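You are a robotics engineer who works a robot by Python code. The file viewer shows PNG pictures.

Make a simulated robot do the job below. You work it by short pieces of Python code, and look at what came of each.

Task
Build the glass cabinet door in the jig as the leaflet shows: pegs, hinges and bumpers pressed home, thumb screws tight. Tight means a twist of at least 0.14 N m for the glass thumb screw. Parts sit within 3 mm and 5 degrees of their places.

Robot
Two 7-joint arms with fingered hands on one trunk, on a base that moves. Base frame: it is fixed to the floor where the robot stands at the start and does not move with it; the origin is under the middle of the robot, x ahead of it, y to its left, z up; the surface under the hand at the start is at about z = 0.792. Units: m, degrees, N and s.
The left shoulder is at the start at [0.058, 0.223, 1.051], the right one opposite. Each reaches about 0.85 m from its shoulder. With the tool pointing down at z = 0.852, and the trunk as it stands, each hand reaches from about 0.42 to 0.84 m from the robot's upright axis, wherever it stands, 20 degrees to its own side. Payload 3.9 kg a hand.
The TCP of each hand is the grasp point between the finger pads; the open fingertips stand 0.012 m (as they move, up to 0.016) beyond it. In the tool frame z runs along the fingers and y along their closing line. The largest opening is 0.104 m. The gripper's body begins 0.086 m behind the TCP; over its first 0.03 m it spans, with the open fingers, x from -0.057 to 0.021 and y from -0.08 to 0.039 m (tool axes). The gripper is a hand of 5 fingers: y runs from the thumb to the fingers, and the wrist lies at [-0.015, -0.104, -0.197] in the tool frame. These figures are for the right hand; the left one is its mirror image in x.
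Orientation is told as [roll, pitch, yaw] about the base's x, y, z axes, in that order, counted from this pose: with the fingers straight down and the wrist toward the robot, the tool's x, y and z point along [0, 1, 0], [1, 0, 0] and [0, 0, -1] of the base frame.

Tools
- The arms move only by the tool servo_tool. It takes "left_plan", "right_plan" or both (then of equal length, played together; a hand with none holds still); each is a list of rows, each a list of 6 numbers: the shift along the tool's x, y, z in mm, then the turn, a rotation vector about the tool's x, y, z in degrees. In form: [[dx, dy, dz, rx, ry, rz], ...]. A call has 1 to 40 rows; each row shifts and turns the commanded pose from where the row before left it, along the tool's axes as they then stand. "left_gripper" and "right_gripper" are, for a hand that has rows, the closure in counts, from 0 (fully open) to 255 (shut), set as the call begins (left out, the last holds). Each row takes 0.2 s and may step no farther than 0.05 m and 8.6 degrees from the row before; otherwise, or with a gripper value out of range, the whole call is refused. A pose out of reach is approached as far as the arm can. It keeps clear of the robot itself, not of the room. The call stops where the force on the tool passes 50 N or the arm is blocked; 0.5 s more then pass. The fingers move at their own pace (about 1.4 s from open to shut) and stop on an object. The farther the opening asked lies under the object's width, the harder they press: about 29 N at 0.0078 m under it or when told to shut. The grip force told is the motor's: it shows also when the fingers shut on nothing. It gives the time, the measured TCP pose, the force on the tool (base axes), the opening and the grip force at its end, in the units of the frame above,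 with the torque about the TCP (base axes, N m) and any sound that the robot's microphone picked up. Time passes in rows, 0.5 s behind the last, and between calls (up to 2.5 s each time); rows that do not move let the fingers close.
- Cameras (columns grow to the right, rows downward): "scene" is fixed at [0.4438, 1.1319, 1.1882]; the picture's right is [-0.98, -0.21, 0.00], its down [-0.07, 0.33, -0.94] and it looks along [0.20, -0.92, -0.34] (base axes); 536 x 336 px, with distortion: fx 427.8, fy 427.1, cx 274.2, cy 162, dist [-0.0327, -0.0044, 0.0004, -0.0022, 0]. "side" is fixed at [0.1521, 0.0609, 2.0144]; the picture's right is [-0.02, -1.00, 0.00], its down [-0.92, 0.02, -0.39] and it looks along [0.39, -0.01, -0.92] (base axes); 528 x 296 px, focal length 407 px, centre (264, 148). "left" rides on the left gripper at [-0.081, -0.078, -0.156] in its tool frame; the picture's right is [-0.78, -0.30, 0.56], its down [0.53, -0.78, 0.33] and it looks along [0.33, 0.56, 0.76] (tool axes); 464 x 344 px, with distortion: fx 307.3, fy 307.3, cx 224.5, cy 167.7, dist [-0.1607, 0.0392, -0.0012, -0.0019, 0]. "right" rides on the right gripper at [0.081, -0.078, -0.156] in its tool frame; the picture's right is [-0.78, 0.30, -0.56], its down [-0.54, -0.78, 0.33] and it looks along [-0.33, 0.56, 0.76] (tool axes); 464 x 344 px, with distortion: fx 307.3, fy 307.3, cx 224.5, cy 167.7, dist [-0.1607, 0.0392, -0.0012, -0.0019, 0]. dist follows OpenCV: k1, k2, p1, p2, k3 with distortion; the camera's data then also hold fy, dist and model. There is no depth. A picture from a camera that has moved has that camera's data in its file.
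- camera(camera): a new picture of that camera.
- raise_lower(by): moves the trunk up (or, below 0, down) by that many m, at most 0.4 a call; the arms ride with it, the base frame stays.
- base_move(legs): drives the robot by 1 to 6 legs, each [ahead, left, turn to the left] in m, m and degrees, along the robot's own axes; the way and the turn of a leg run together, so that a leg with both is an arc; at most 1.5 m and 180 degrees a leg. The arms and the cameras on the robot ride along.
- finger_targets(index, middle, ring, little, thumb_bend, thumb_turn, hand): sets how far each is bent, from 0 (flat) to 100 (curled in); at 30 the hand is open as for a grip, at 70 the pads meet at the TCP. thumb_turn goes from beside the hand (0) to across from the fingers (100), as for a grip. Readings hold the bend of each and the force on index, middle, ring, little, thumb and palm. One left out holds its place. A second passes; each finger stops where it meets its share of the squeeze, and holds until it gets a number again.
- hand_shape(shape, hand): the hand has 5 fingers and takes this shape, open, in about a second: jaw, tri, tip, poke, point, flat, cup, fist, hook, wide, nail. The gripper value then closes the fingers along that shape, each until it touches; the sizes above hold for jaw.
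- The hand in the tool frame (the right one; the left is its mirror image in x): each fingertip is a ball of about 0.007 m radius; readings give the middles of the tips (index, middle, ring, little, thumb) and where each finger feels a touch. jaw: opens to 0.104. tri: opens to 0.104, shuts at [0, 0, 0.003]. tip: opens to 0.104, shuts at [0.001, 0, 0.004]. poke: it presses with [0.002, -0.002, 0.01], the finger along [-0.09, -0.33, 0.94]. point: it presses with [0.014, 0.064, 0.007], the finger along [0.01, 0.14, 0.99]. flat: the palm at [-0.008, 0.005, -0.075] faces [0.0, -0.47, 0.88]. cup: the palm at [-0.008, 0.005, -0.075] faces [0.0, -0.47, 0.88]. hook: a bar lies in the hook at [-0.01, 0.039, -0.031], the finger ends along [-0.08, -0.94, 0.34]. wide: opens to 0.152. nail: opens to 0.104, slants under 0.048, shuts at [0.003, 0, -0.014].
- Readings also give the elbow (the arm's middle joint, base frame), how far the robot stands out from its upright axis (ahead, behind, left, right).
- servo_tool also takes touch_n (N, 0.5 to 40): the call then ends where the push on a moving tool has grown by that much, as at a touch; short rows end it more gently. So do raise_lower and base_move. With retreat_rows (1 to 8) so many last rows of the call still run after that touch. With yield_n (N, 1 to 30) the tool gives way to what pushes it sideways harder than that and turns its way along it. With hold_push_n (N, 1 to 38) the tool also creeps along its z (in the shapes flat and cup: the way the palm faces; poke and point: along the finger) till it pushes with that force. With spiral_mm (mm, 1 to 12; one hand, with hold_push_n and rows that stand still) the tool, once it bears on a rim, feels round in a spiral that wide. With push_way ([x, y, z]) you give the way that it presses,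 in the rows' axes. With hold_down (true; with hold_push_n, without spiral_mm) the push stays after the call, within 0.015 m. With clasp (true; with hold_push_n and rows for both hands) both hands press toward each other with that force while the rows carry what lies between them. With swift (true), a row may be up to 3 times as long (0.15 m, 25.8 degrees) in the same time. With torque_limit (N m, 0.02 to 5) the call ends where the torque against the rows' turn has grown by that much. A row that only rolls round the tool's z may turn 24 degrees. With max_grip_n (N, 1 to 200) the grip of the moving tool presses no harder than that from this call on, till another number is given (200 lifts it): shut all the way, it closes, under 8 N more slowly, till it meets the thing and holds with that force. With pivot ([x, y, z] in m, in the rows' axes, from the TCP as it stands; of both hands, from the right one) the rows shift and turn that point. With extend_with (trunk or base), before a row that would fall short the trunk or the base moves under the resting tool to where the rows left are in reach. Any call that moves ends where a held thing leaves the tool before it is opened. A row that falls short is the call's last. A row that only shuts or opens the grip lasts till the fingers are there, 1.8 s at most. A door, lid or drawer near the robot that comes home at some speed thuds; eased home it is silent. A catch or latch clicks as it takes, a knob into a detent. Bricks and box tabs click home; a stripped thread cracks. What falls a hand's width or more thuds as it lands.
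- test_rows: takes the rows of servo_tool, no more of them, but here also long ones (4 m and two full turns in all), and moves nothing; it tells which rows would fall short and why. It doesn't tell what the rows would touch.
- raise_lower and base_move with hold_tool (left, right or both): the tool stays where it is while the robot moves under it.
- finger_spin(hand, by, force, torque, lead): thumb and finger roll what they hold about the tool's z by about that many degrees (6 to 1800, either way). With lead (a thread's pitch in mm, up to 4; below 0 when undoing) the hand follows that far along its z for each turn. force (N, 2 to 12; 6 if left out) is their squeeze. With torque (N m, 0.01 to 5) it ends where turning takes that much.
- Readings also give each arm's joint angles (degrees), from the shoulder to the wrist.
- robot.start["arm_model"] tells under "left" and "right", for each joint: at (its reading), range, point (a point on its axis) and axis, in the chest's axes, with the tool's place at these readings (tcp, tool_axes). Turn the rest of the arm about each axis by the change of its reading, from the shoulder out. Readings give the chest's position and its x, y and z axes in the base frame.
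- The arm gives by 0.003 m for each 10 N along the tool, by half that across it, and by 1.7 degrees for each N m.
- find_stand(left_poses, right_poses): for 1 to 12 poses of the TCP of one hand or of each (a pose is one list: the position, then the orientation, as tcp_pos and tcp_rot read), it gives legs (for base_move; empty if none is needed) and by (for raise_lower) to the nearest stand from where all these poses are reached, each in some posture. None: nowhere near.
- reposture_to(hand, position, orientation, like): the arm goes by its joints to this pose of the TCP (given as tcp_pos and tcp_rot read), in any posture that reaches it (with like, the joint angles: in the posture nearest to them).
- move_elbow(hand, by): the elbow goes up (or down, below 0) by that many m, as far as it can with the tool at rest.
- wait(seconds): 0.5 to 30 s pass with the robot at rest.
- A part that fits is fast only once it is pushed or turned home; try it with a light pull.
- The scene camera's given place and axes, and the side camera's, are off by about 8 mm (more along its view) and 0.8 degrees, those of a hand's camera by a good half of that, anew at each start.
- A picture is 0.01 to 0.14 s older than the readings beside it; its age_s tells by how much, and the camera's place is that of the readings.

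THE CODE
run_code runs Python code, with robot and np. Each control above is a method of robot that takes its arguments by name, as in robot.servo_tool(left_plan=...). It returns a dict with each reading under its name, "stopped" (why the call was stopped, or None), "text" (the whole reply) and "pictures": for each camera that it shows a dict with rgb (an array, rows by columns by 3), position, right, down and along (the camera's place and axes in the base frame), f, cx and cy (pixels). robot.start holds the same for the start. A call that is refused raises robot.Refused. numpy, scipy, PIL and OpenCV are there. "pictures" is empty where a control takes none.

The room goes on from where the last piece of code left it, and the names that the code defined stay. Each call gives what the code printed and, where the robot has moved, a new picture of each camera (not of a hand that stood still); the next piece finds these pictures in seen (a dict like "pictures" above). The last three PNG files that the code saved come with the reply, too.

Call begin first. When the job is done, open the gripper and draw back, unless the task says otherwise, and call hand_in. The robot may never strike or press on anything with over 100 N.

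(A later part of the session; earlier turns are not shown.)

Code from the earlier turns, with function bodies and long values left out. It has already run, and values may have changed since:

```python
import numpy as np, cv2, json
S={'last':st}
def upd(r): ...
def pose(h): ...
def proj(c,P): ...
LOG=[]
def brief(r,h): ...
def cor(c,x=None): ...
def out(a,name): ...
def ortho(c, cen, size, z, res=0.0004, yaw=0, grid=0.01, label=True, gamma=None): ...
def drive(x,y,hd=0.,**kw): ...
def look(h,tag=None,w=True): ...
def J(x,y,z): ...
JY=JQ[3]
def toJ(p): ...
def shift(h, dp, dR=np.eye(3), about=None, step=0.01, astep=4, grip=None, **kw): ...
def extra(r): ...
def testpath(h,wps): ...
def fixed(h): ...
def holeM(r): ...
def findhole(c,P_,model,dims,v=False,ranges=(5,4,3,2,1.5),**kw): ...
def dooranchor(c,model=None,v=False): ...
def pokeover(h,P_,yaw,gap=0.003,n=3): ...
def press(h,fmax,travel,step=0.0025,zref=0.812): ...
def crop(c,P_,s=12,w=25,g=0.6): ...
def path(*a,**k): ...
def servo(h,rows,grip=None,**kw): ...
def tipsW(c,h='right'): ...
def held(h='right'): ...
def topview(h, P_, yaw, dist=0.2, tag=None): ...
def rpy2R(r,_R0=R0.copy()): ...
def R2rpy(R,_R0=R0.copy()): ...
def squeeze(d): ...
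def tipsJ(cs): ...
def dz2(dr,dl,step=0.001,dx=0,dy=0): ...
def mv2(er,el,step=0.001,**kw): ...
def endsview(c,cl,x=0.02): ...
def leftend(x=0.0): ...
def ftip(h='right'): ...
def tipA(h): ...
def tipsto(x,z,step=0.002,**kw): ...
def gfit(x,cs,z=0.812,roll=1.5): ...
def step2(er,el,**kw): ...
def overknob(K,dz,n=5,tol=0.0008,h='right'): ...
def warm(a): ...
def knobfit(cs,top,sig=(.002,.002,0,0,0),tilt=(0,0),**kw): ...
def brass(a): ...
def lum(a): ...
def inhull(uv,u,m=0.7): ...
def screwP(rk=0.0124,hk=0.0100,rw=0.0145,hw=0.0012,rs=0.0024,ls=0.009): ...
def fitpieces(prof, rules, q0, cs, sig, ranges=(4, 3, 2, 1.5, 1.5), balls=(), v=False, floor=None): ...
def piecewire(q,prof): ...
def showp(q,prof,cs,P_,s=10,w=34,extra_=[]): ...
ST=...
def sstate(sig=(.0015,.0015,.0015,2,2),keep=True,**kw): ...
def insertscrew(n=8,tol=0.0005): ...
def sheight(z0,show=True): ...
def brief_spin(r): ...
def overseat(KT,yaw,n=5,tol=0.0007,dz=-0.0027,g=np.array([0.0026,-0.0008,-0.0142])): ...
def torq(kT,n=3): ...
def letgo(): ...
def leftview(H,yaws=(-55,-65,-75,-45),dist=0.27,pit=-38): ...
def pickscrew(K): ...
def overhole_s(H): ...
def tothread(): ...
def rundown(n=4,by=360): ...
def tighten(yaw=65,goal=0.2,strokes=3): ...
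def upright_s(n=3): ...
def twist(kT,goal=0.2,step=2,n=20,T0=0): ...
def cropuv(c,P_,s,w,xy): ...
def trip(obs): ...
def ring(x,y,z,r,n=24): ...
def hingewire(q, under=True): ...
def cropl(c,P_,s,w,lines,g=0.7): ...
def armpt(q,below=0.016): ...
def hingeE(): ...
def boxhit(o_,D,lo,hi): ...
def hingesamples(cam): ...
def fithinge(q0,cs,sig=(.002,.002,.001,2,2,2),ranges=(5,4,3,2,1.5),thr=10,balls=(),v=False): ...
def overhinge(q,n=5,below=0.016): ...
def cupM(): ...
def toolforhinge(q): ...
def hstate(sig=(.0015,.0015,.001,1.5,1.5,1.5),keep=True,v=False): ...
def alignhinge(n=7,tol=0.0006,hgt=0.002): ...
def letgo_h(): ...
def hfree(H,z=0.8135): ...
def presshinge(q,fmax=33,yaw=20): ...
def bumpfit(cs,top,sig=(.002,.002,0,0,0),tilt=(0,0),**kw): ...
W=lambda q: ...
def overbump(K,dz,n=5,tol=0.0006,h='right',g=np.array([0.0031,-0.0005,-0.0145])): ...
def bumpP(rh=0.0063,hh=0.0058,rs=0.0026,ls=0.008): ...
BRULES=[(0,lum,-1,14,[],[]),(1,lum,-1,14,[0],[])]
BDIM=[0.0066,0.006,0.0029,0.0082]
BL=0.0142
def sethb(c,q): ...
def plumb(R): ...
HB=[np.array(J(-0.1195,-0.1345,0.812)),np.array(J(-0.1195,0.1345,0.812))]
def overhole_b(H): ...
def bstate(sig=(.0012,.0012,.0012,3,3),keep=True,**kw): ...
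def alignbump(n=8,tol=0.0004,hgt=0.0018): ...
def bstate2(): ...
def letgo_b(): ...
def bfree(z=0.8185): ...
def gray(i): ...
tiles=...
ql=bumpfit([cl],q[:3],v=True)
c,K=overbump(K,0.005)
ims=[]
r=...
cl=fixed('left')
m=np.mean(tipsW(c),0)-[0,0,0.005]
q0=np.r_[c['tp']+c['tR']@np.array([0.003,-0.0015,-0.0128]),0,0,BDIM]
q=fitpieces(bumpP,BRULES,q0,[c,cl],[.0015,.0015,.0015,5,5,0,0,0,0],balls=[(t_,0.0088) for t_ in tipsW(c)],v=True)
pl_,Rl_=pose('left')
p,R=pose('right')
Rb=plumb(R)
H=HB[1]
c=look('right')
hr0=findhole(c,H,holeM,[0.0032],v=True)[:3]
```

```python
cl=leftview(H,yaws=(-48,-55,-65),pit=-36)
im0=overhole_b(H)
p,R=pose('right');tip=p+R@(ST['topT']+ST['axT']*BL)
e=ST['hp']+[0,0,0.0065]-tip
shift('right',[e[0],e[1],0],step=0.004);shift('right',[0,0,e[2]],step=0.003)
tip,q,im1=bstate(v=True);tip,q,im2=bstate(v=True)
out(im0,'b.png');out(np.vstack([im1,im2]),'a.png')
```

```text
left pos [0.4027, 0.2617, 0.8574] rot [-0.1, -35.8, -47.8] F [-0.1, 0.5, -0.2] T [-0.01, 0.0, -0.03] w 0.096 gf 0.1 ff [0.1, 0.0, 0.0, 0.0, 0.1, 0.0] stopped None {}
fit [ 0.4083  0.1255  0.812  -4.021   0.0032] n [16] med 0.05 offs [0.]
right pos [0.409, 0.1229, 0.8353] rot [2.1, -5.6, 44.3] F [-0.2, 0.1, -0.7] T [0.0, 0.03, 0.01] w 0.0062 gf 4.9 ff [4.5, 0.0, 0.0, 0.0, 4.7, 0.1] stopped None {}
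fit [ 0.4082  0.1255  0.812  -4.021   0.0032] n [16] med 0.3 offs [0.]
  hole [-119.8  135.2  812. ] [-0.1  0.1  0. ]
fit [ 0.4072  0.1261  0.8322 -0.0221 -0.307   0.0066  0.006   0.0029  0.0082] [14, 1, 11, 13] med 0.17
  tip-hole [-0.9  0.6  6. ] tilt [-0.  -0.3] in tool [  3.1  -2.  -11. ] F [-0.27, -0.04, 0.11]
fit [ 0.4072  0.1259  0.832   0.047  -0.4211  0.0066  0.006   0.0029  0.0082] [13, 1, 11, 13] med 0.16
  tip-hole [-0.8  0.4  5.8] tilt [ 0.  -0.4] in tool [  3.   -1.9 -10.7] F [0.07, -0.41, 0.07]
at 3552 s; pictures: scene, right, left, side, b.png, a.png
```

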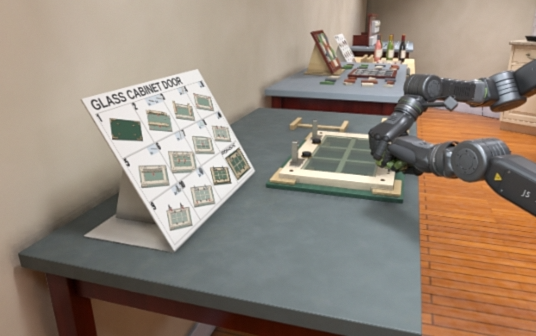

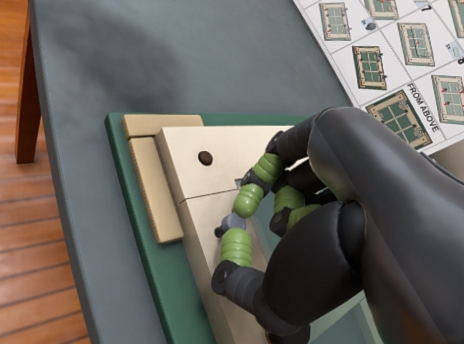

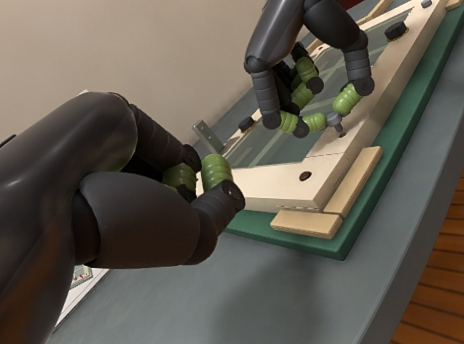

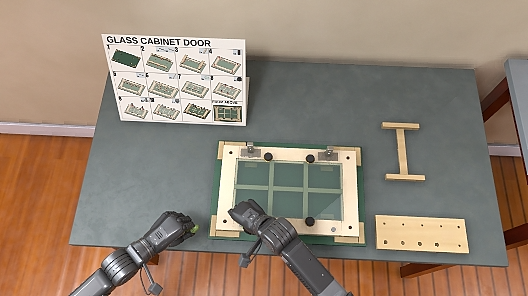

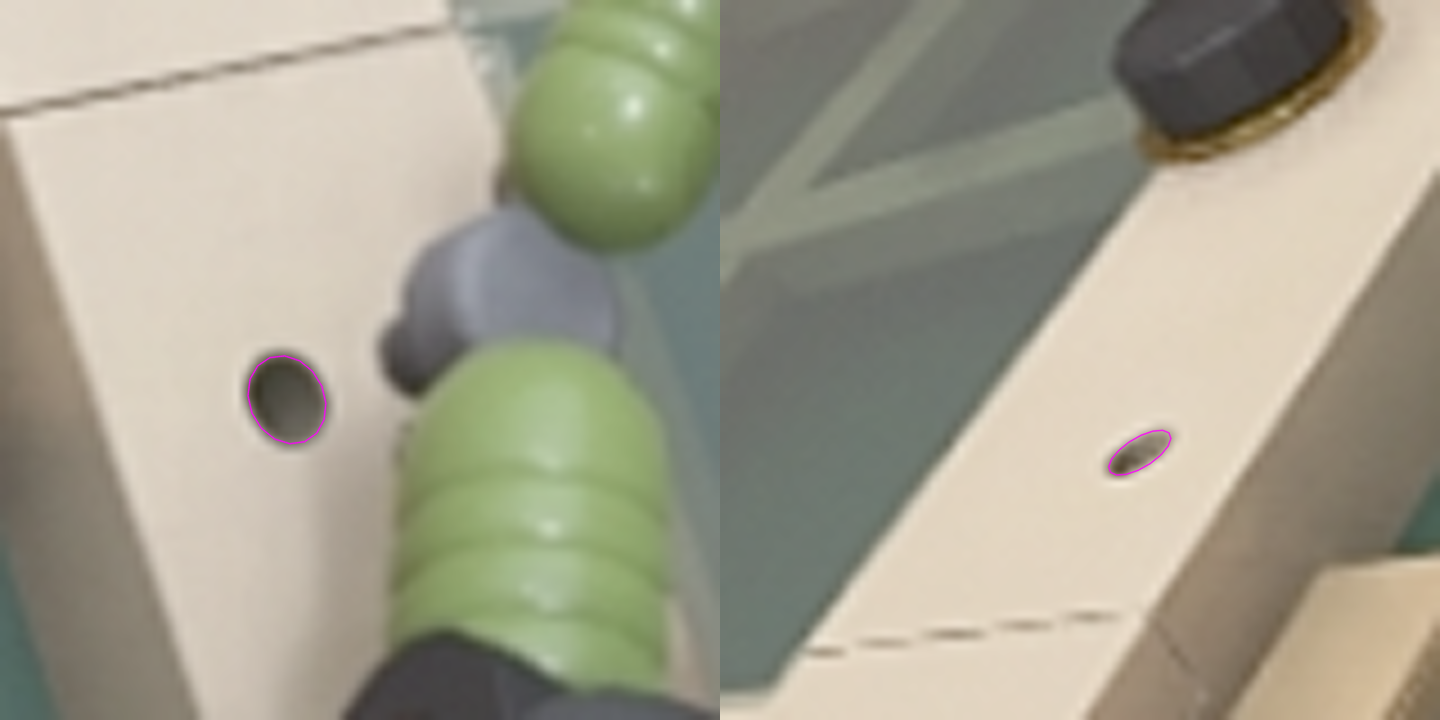

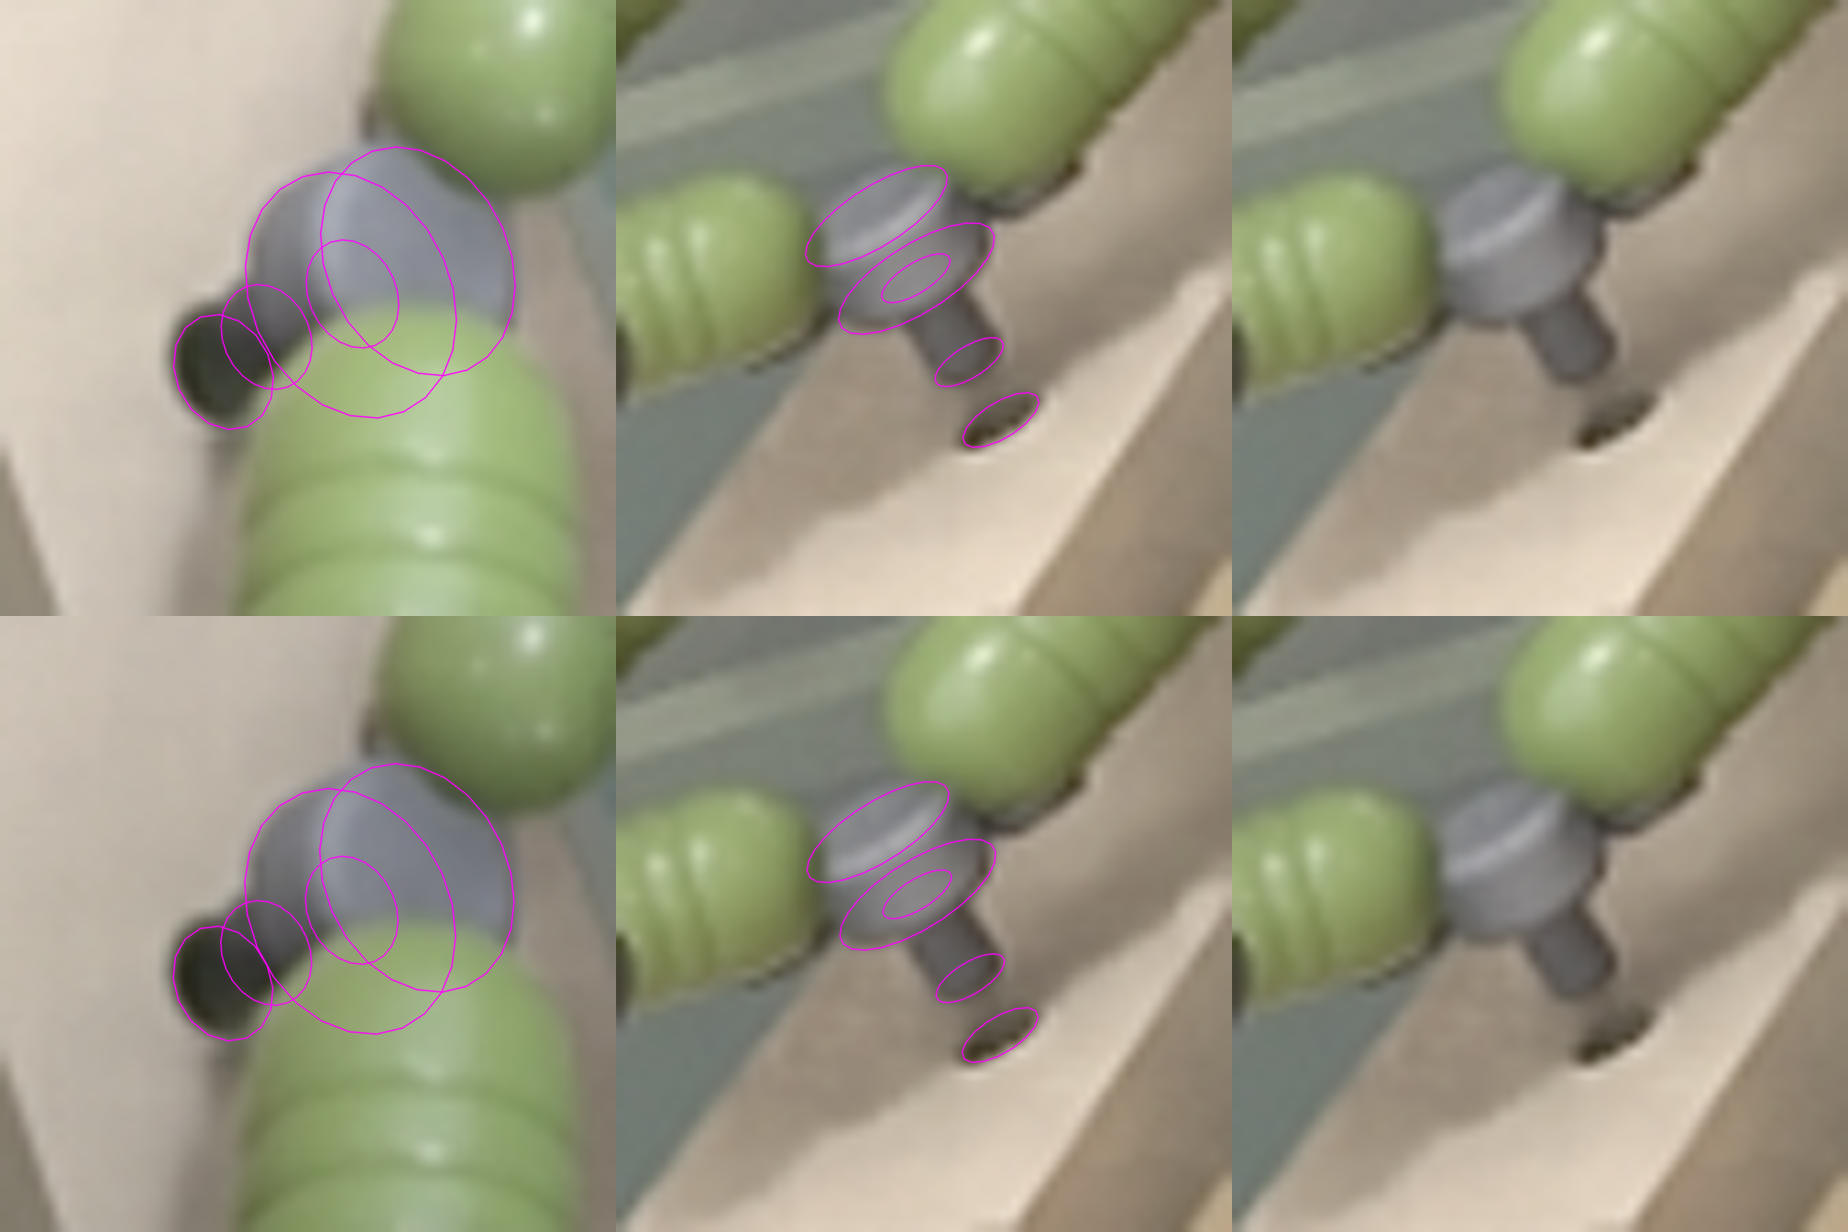

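```python
d,im1=alignbump(hgt=0.0014)
if np.linalg.norm(d[:2])<0.0007:
    r=shift('right',[0,0,-0.004-d[2]],step=0.0009,touch_n=1.5);brief(r,'right')
tip,q,im2=bstate(keep=False);print(S['last']['right_finger forces'],held());out(np.vstack([im1,im2]),'a.png')
```

```text
tip-hole [-0.8  0.4  5.8] tilt [ 0.1 -0.4] in tool [  3.   -1.9 -10.7] F [0.01, -0.01, -0.18]
  tip-hole [-0.   0.4  1.7] tilt [-0.  -0.4] in tool [  3.2  -2.2 -11.2] F [-0.06, 0.02, 0.13]
right pos [0.4126, 0.1254, 0.8108] rot [2.1, -5.6, 44.3] F [0.9, -0.5, 0.7] T [0.01, 0.0, 0.0] w 0.0064 gf 5.4 ff [5.0, 0.0, 0.1, 0.0, 4.0, 0.0] stopped None {}
  tip-hole [-0.   0.7 -4.9] tilt [-0.  -1.3] in tool [  3.5  -2.7 -10.5] F [1.35, -0.54, 1.12]
[5.0, 0.0, 0.0, 0.0, 4.0, 0.0] True
at 3556 s; pictures: scene, right, side, a.png
```

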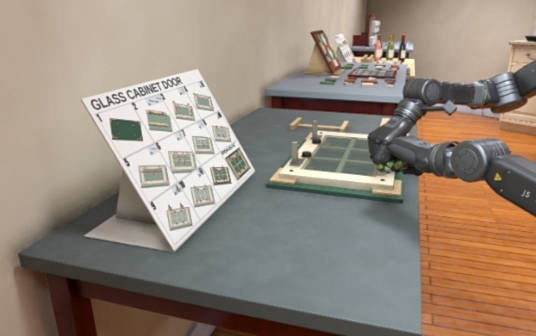

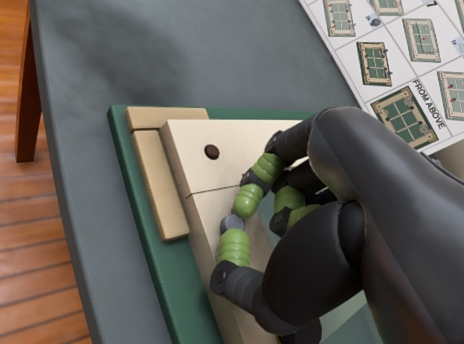

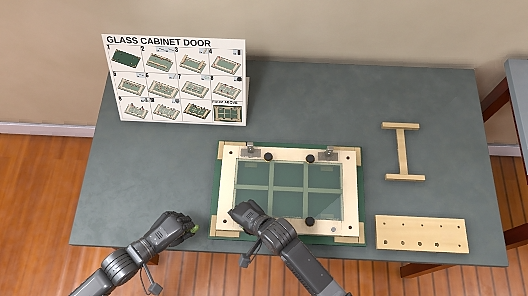

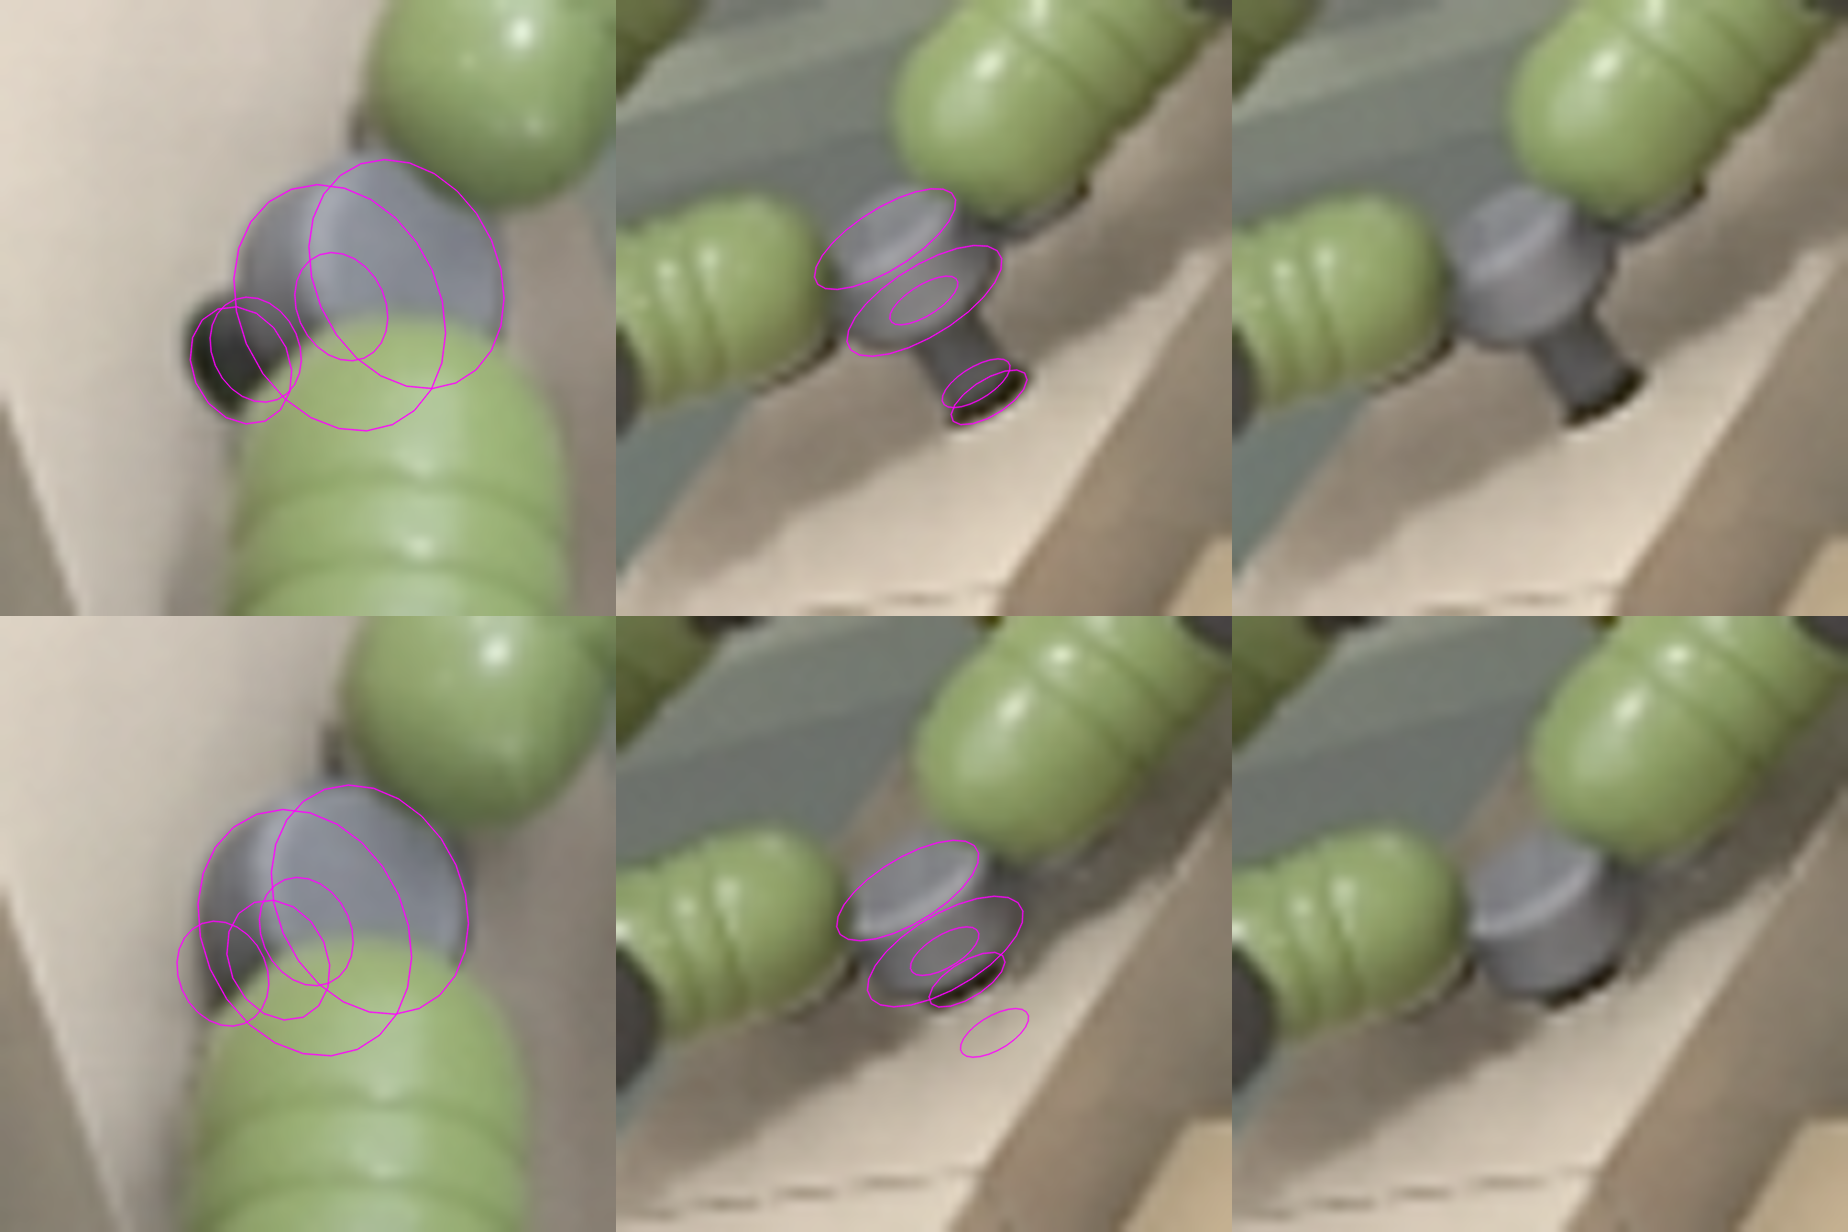

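```python
r=shift('right',[0.0005,-0.0003,-0.002],step=0.0007);print(extra(r))
d,im0=bstate2()
letgo_b();q,im1=bfree()
assert q[2]-0.812<0.011
upd(robot.hand_shape(shape='poke',hand='right'))
top=np.r_[ST['hp'][:2],q[2]-0.0005]
pokeover('right',top,25,gap=0.003);press('right',21,0.022,zref=0.818)
shift('right',[0,0,0.016],step=0.003);shift('right',[0,0,0.02],step=0.01)
q,im2=bfree();out(np.vstack([im0,im1,im2]),'a.png')
```

```text
{}
  top-hole [0.5 1.  6.8] tilt [-6.4  3.7] in tool [  3.4  -2.2 -10.3] F [0.15, 0.22, 0.32] [4.8, 4.2]
{}
  top over stile 7.3 [-0.1 -0.3]
  finger off [ 0.6 -0.3 -0.9]
  HEARD snap
  press 0.8mm/1N 1.3mm/5N{'heard': 'snap'} 1.2mm/8N 1.0mm/12N -0.8mm/14N -0.0mm/17N -0.4mm/21N at [-117.9  134.6] [-5.16, -3.62, 21.23]
  top over stile 7.3 [-0.2 -0.2]
at 3581 s; pictures: scene, right, side, a.png
```

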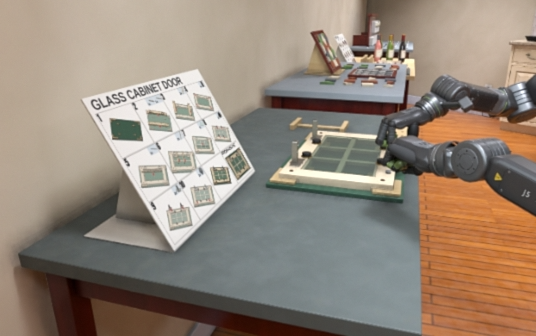

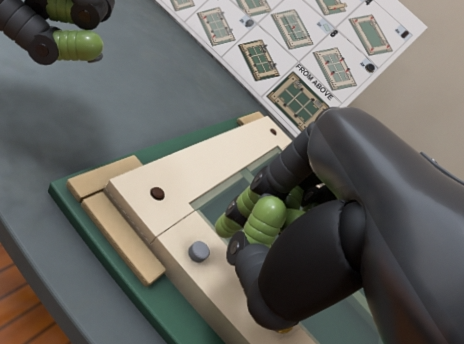

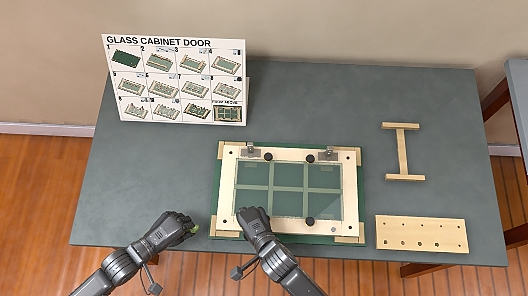

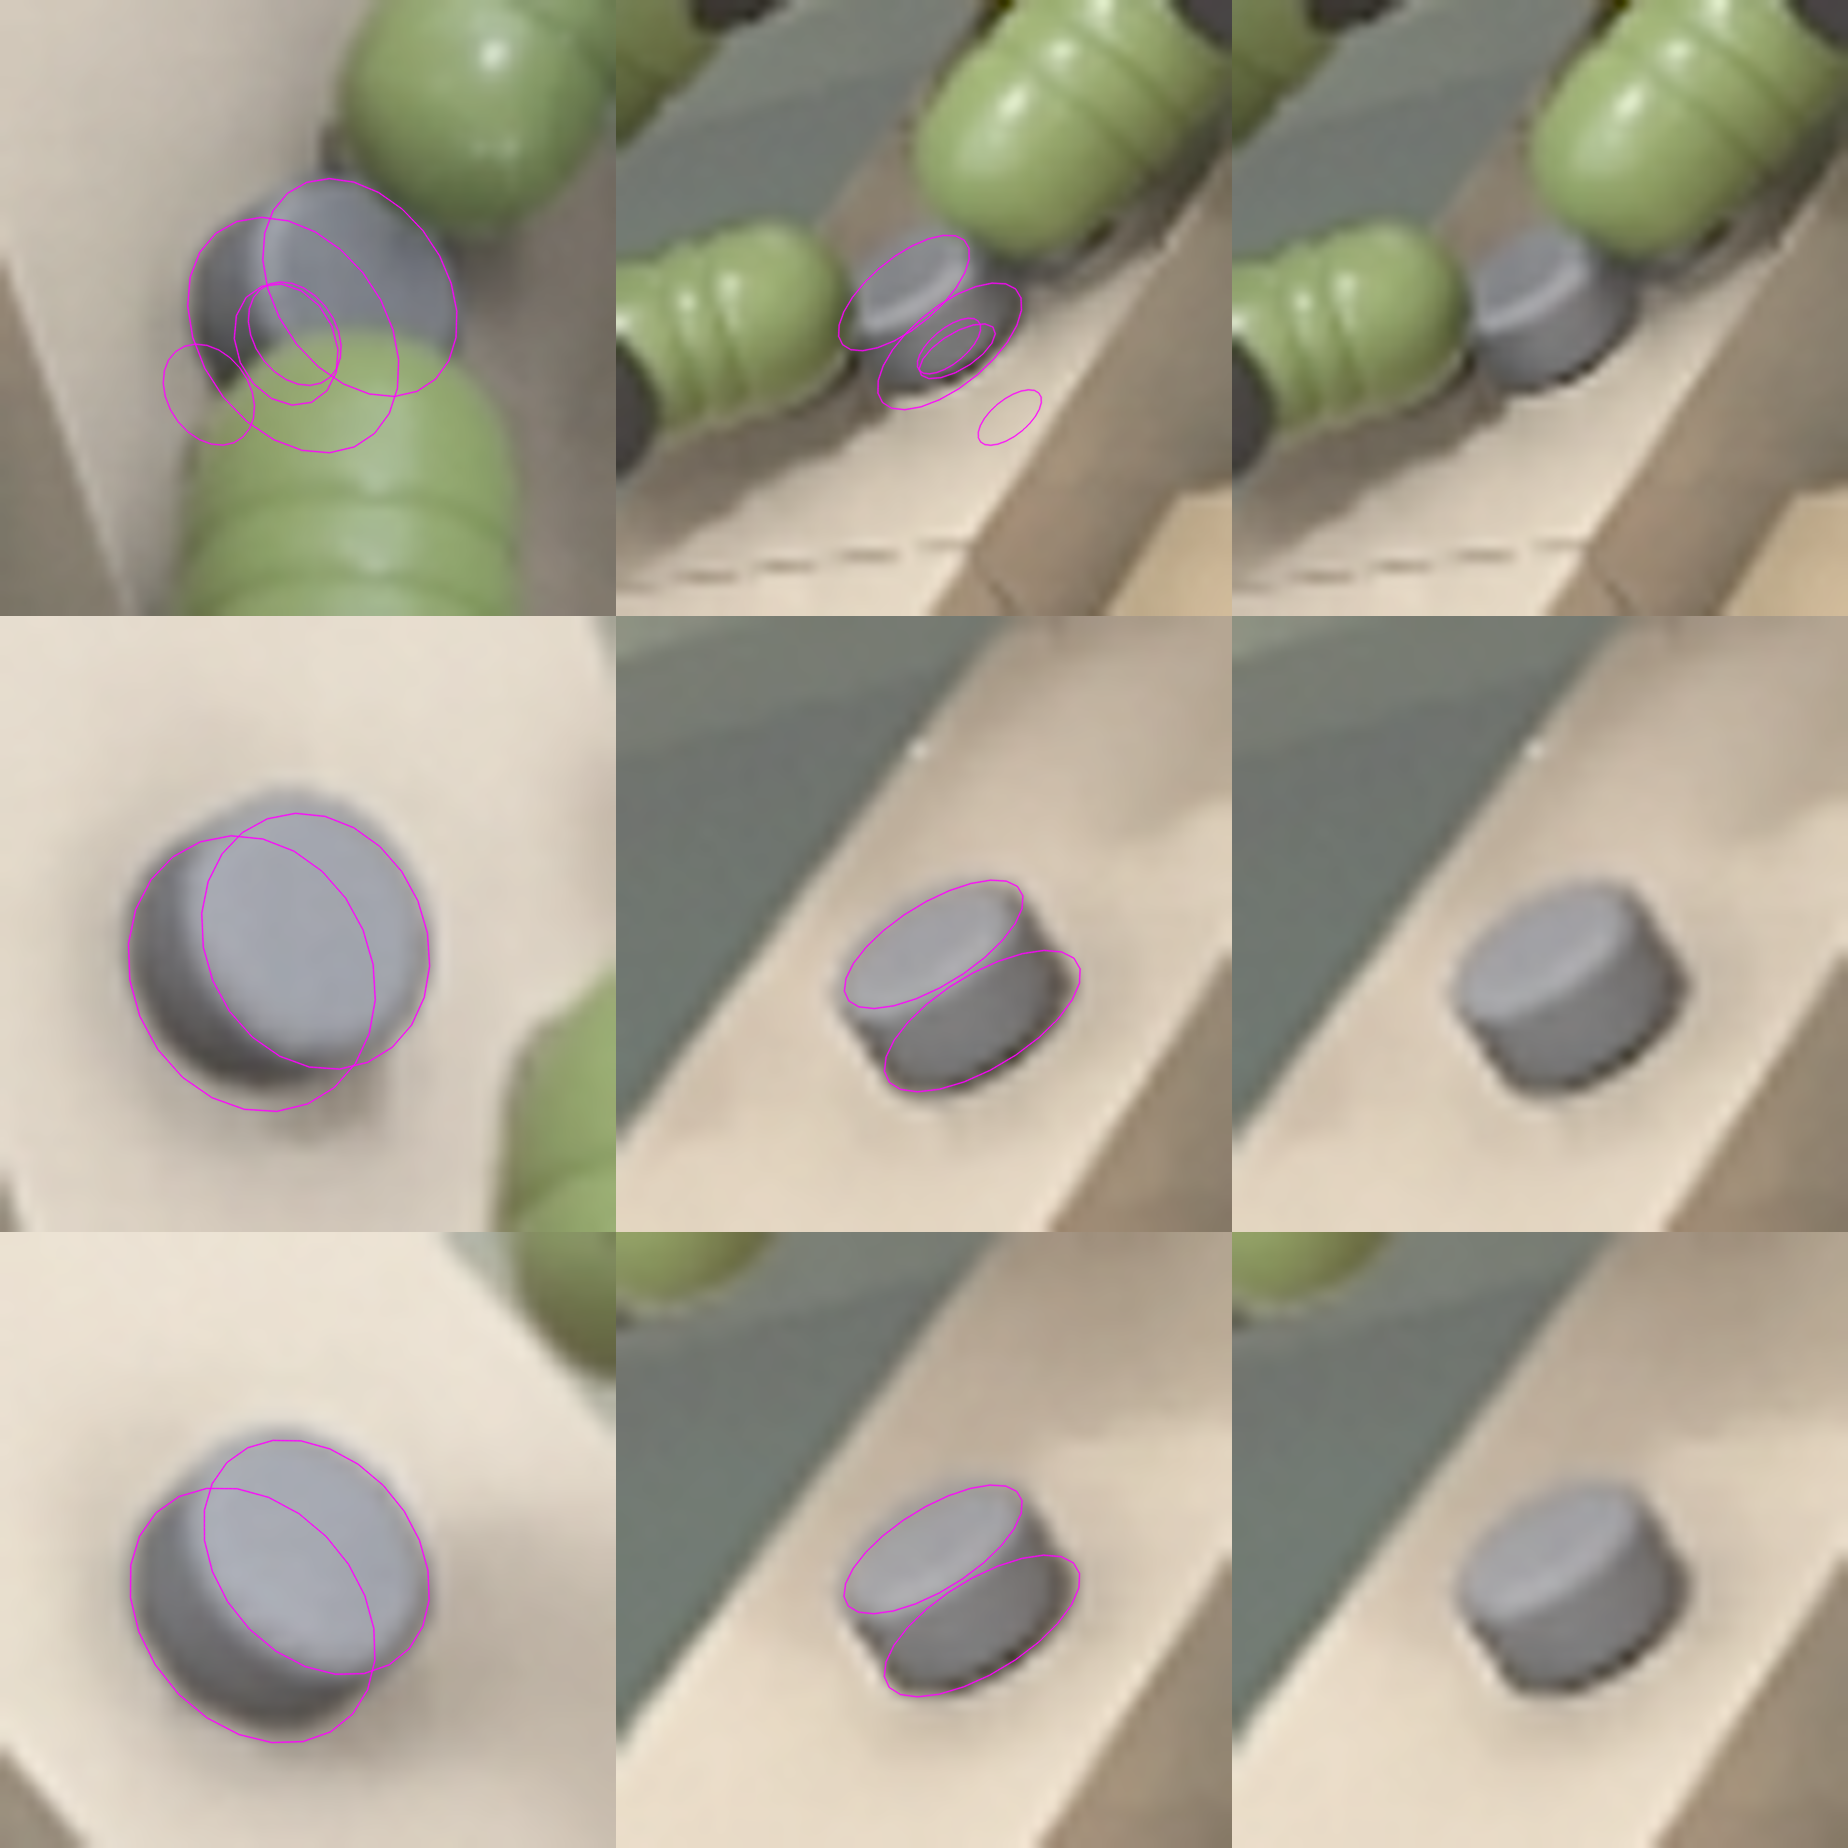

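```python
print([k for k in S.keys()])
pl_,Rl_=pose('left');path('left',[(pl_+[0,0.01,0.06],Rl_),(np.array([0.40,0.45,0.97]),rpy2R([0,-10,-20]))],step=0.02)
p,R=pose('right');path('right',[(p+[0,0,0.06],R),(np.array([0.42,0.05,0.97]),rpy2R([0,0,20]))],step=0.02,astep=5)
upd(robot.hand_shape(shape='fist',hand='right'))
drive(-0.05,0.1)
for yaw in(0,20,40,-20):
    p,R=topview('right',np.array(J(0,0,0.812)),yaw,0.36);print(yaw,p.round(3),R2rpy(R).round(1),testpath('right',[(p,R)])[:200].replace('\n',' | '))
```

```text
['last', 'pickpic', 'IV']
left pos [0.4023, 0.4473, 0.9701] rot [0.1, -10.0, -20.2] F [0.4, -0.3, -0.5] T [-0.01, -0.03, 0.01] w 0.096 gf 0.0 ff [0.0, 0.0, 0.1, 0.1, 0.1, 0.1] stopped None {}
right pos [0.4198, 0.0491, 0.9711] rot [0.1, 0.1, 20.0] F [-0.2, 0.2, -0.6] T [-0.01, -0.03, -0.01] w 0.0002 gf 0.2 ff [0.0, 0.0, 0.0, 0.1, 0.0, 0.1] stopped None {}
base [-0.0435  0.0942 -0.1   ] None {}
0 [ 0.526 -0.117  1.018] [-7.6 24.8 -1.7] every row is in reach | right fingertips at the last pose, as now bent (base frame): [[0.547, -0.104, 1.071], [0.545, -0.12, 1.073], [0.544, -0.134, 1.08], [0.547, -0.146, 1.086], [0.551, -0.095, 1.025]
20 [ 0.559 -0.108  1.018] [-7.6 24.8 18.3] every row is in reach | right fingertips at the last pose, as now bent (base frame): [[0.574, -0.09, 1.071], [0.578, -0.105, 1.073], [0.583, -0.119, 1.08], [0.589, -0.128, 1.086], [0.575, -0.08, 1.025]]
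40 [ 0.588 -0.089  1.018] [-7.6 24.8 38.3] every row is in reach | right fingertips at the last pose, as now bent (base frame): [[0.596, -0.066, 1.071], [0.605, -0.08, 1.073], [0.613, -0.091, 1.081], [0.623, -0.098, 1.087], [0.593, -0.057, 1.025
-20 [ 0.491 -0.114  1.018] [ -7.6  24.8 -21.7] every row is in reach | right fingertips at the last pose, as now bent (base frame): [[0.515, -0.108, 1.071], [0.508, -0.123, 1.073], [0.503, -0.136, 1.08], [0.502, -0.147, 1.086], [0.522, -0.102, 1.025
at 3591 s; pictures: scene, right, left, side
```

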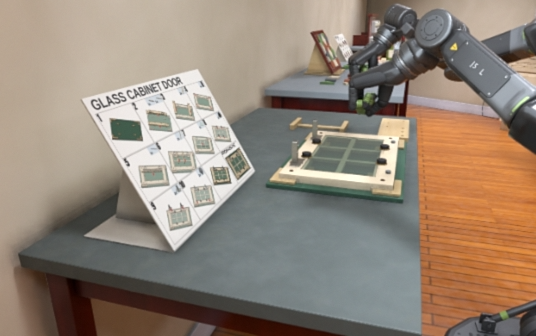

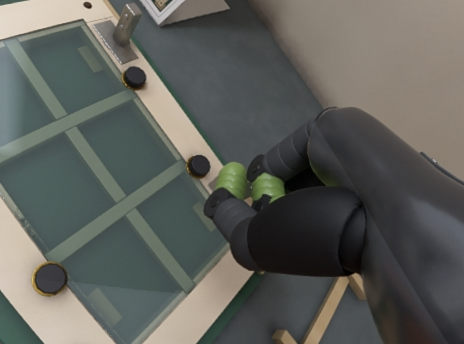

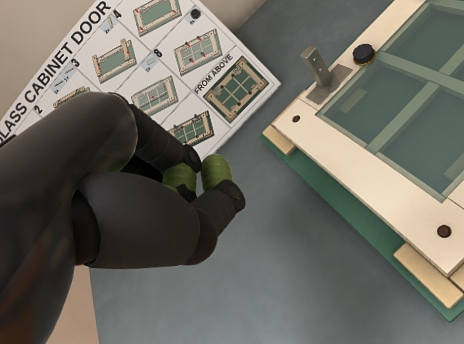

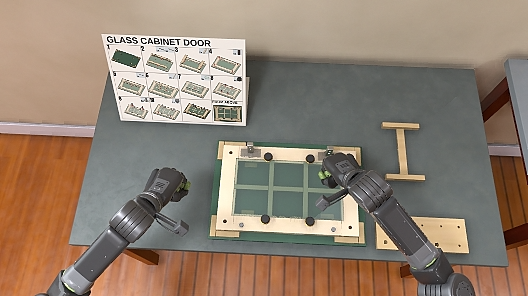

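```python
p,R=topview('right',np.array(J(0.06,-0.04,0.812)),0,0.42)
print(p);path('right',[(p,R)],step=0.025,astep=5)
c=look('right');dooranchor(c,v=True)
im=ortho(c,np.array(J(0,0,0))[:2],(0.36,0.48),0.812,res=0.0005,yaw=JY,grid=0)
out(im,'a.png')
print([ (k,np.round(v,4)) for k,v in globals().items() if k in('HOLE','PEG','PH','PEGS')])
# pegs as seen from low angles
PG=[np.array(J(sx*0.114,sy*0.178,0.812)) for sx in(-1,1) for sy in(-1,1)]
tiles=[]
for P_ in PG:
    best=None
    for x in LOG[-170:]:
        if x['cam']!='left': continue
        v=P_-np.array(x['position']);uv=proj(cor(x),P_);el=np.degrees(np.arcsin(-v[2]/np.linalg.norm(v)))
        if 20<uv[0]<440 and 20<uv[1]<320 and (uv[0]>255 or uv[1]<85) and el<40 and (best is None or np.linalg.norm(v)<best[0]): best=(np.linalg.norm(v),x,el)
    print(toJ(P_),None if best is None else (round(best[0],3),best[1]['id'],round(best[2])))
    if best: tiles.append(crop(best[1],P_,12,20,0.7))
out(np.hstack(tiles),'b.png')
```

```text
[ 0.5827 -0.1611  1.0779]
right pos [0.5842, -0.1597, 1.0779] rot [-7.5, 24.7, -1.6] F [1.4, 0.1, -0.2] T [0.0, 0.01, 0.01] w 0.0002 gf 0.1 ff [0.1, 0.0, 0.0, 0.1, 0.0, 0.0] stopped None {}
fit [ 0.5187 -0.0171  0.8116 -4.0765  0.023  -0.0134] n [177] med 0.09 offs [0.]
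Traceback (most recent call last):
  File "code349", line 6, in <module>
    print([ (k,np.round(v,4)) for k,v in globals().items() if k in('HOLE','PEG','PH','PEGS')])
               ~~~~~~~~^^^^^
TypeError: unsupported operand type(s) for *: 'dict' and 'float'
at 3594 s; pictures: scene, right, side, a.png
```

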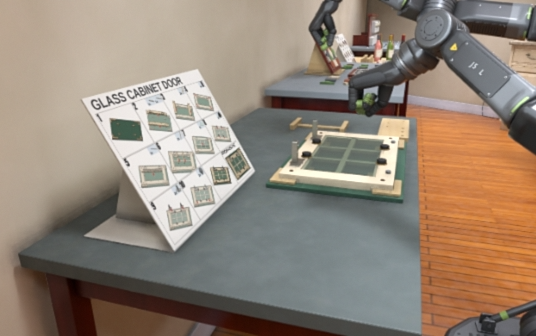

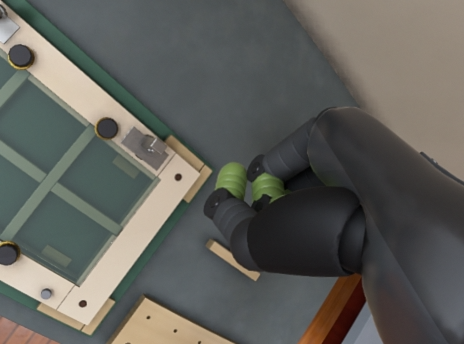

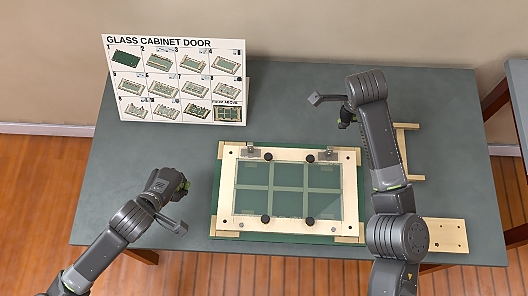

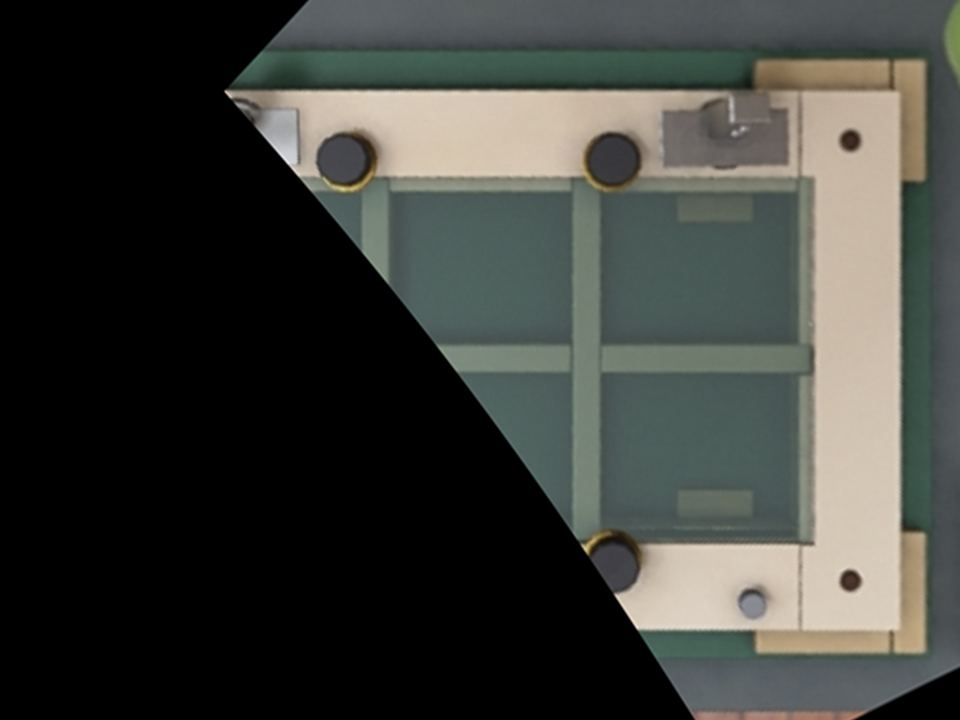

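```python
cR=c
p,R=topview('right',np.array(J(0.03,0.02,0.812)),0,0.42);p=p+[-0.02,0.02,0]
path('right',[(p,R)],step=0.025,astep=5)
c=look('right');dooranchor(c,v=True)
im2=ortho(c,np.array(J(0,0,0))[:2],(0.36,0.48),0.812,res=0.0005,yaw=JY,grid=0)
out(im2,'a.png')
PG=[np.array(J(sx*0.110,sy*0.185,0.812)) for sx in(-1,1) for sy in(-1,1)]
tiles=[]
for P_ in PG:
    best=None
    for x in LOG[-260:]:
        if x['cam']!='left': continue
        v=P_-np.array(x['position']);uv=proj(cor(x),P_);el=np.degrees(np.arcsin(-v[2]/np.linalg.norm(v)))
        if 20<uv[0]<440 and 20<uv[1]<320 and (uv[0]>255 or uv[1]<85) and el<45 and (best is None or np.linalg.norm(v)<best[0]): best=(np.linalg.norm(v),x,el)
    print(toJ(P_),None if best is None else (round(best[0],3),best[1]['id'],round(best[2])))
    if best: tiles.append(crop(best[1],P_,12,20,0.7))
out(np.hstack(tiles),'b.png')
```

```text
right pos [0.5367, -0.0785, 1.077] rot [-7.6, 24.7, -1.8] F [0.5, 0.4, 1.0] T [-0.01, -0.01, 0.0] w 0.0002 gf 0.1 ff [0.0, 0.0, 0.0, 0.0, 0.0, 0.1] stopped None {}
fit [ 0.5187 -0.0167  0.8108 -3.9995  0.0149 -0.0168] n [181] med 0.09 offs [0.]
[-0.11  -0.185  0.812] (0.325, 1390, 23)
[-0.11   0.185  0.812] (0.266, 1409, 28)
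[ 0.11  -0.185  0.812] (0.356, 1257, 25)
[0.11  0.185 0.812] (0.225, 1191, 31)
at 3596 s; pictures: scene, right, side, a.png, b.png
```

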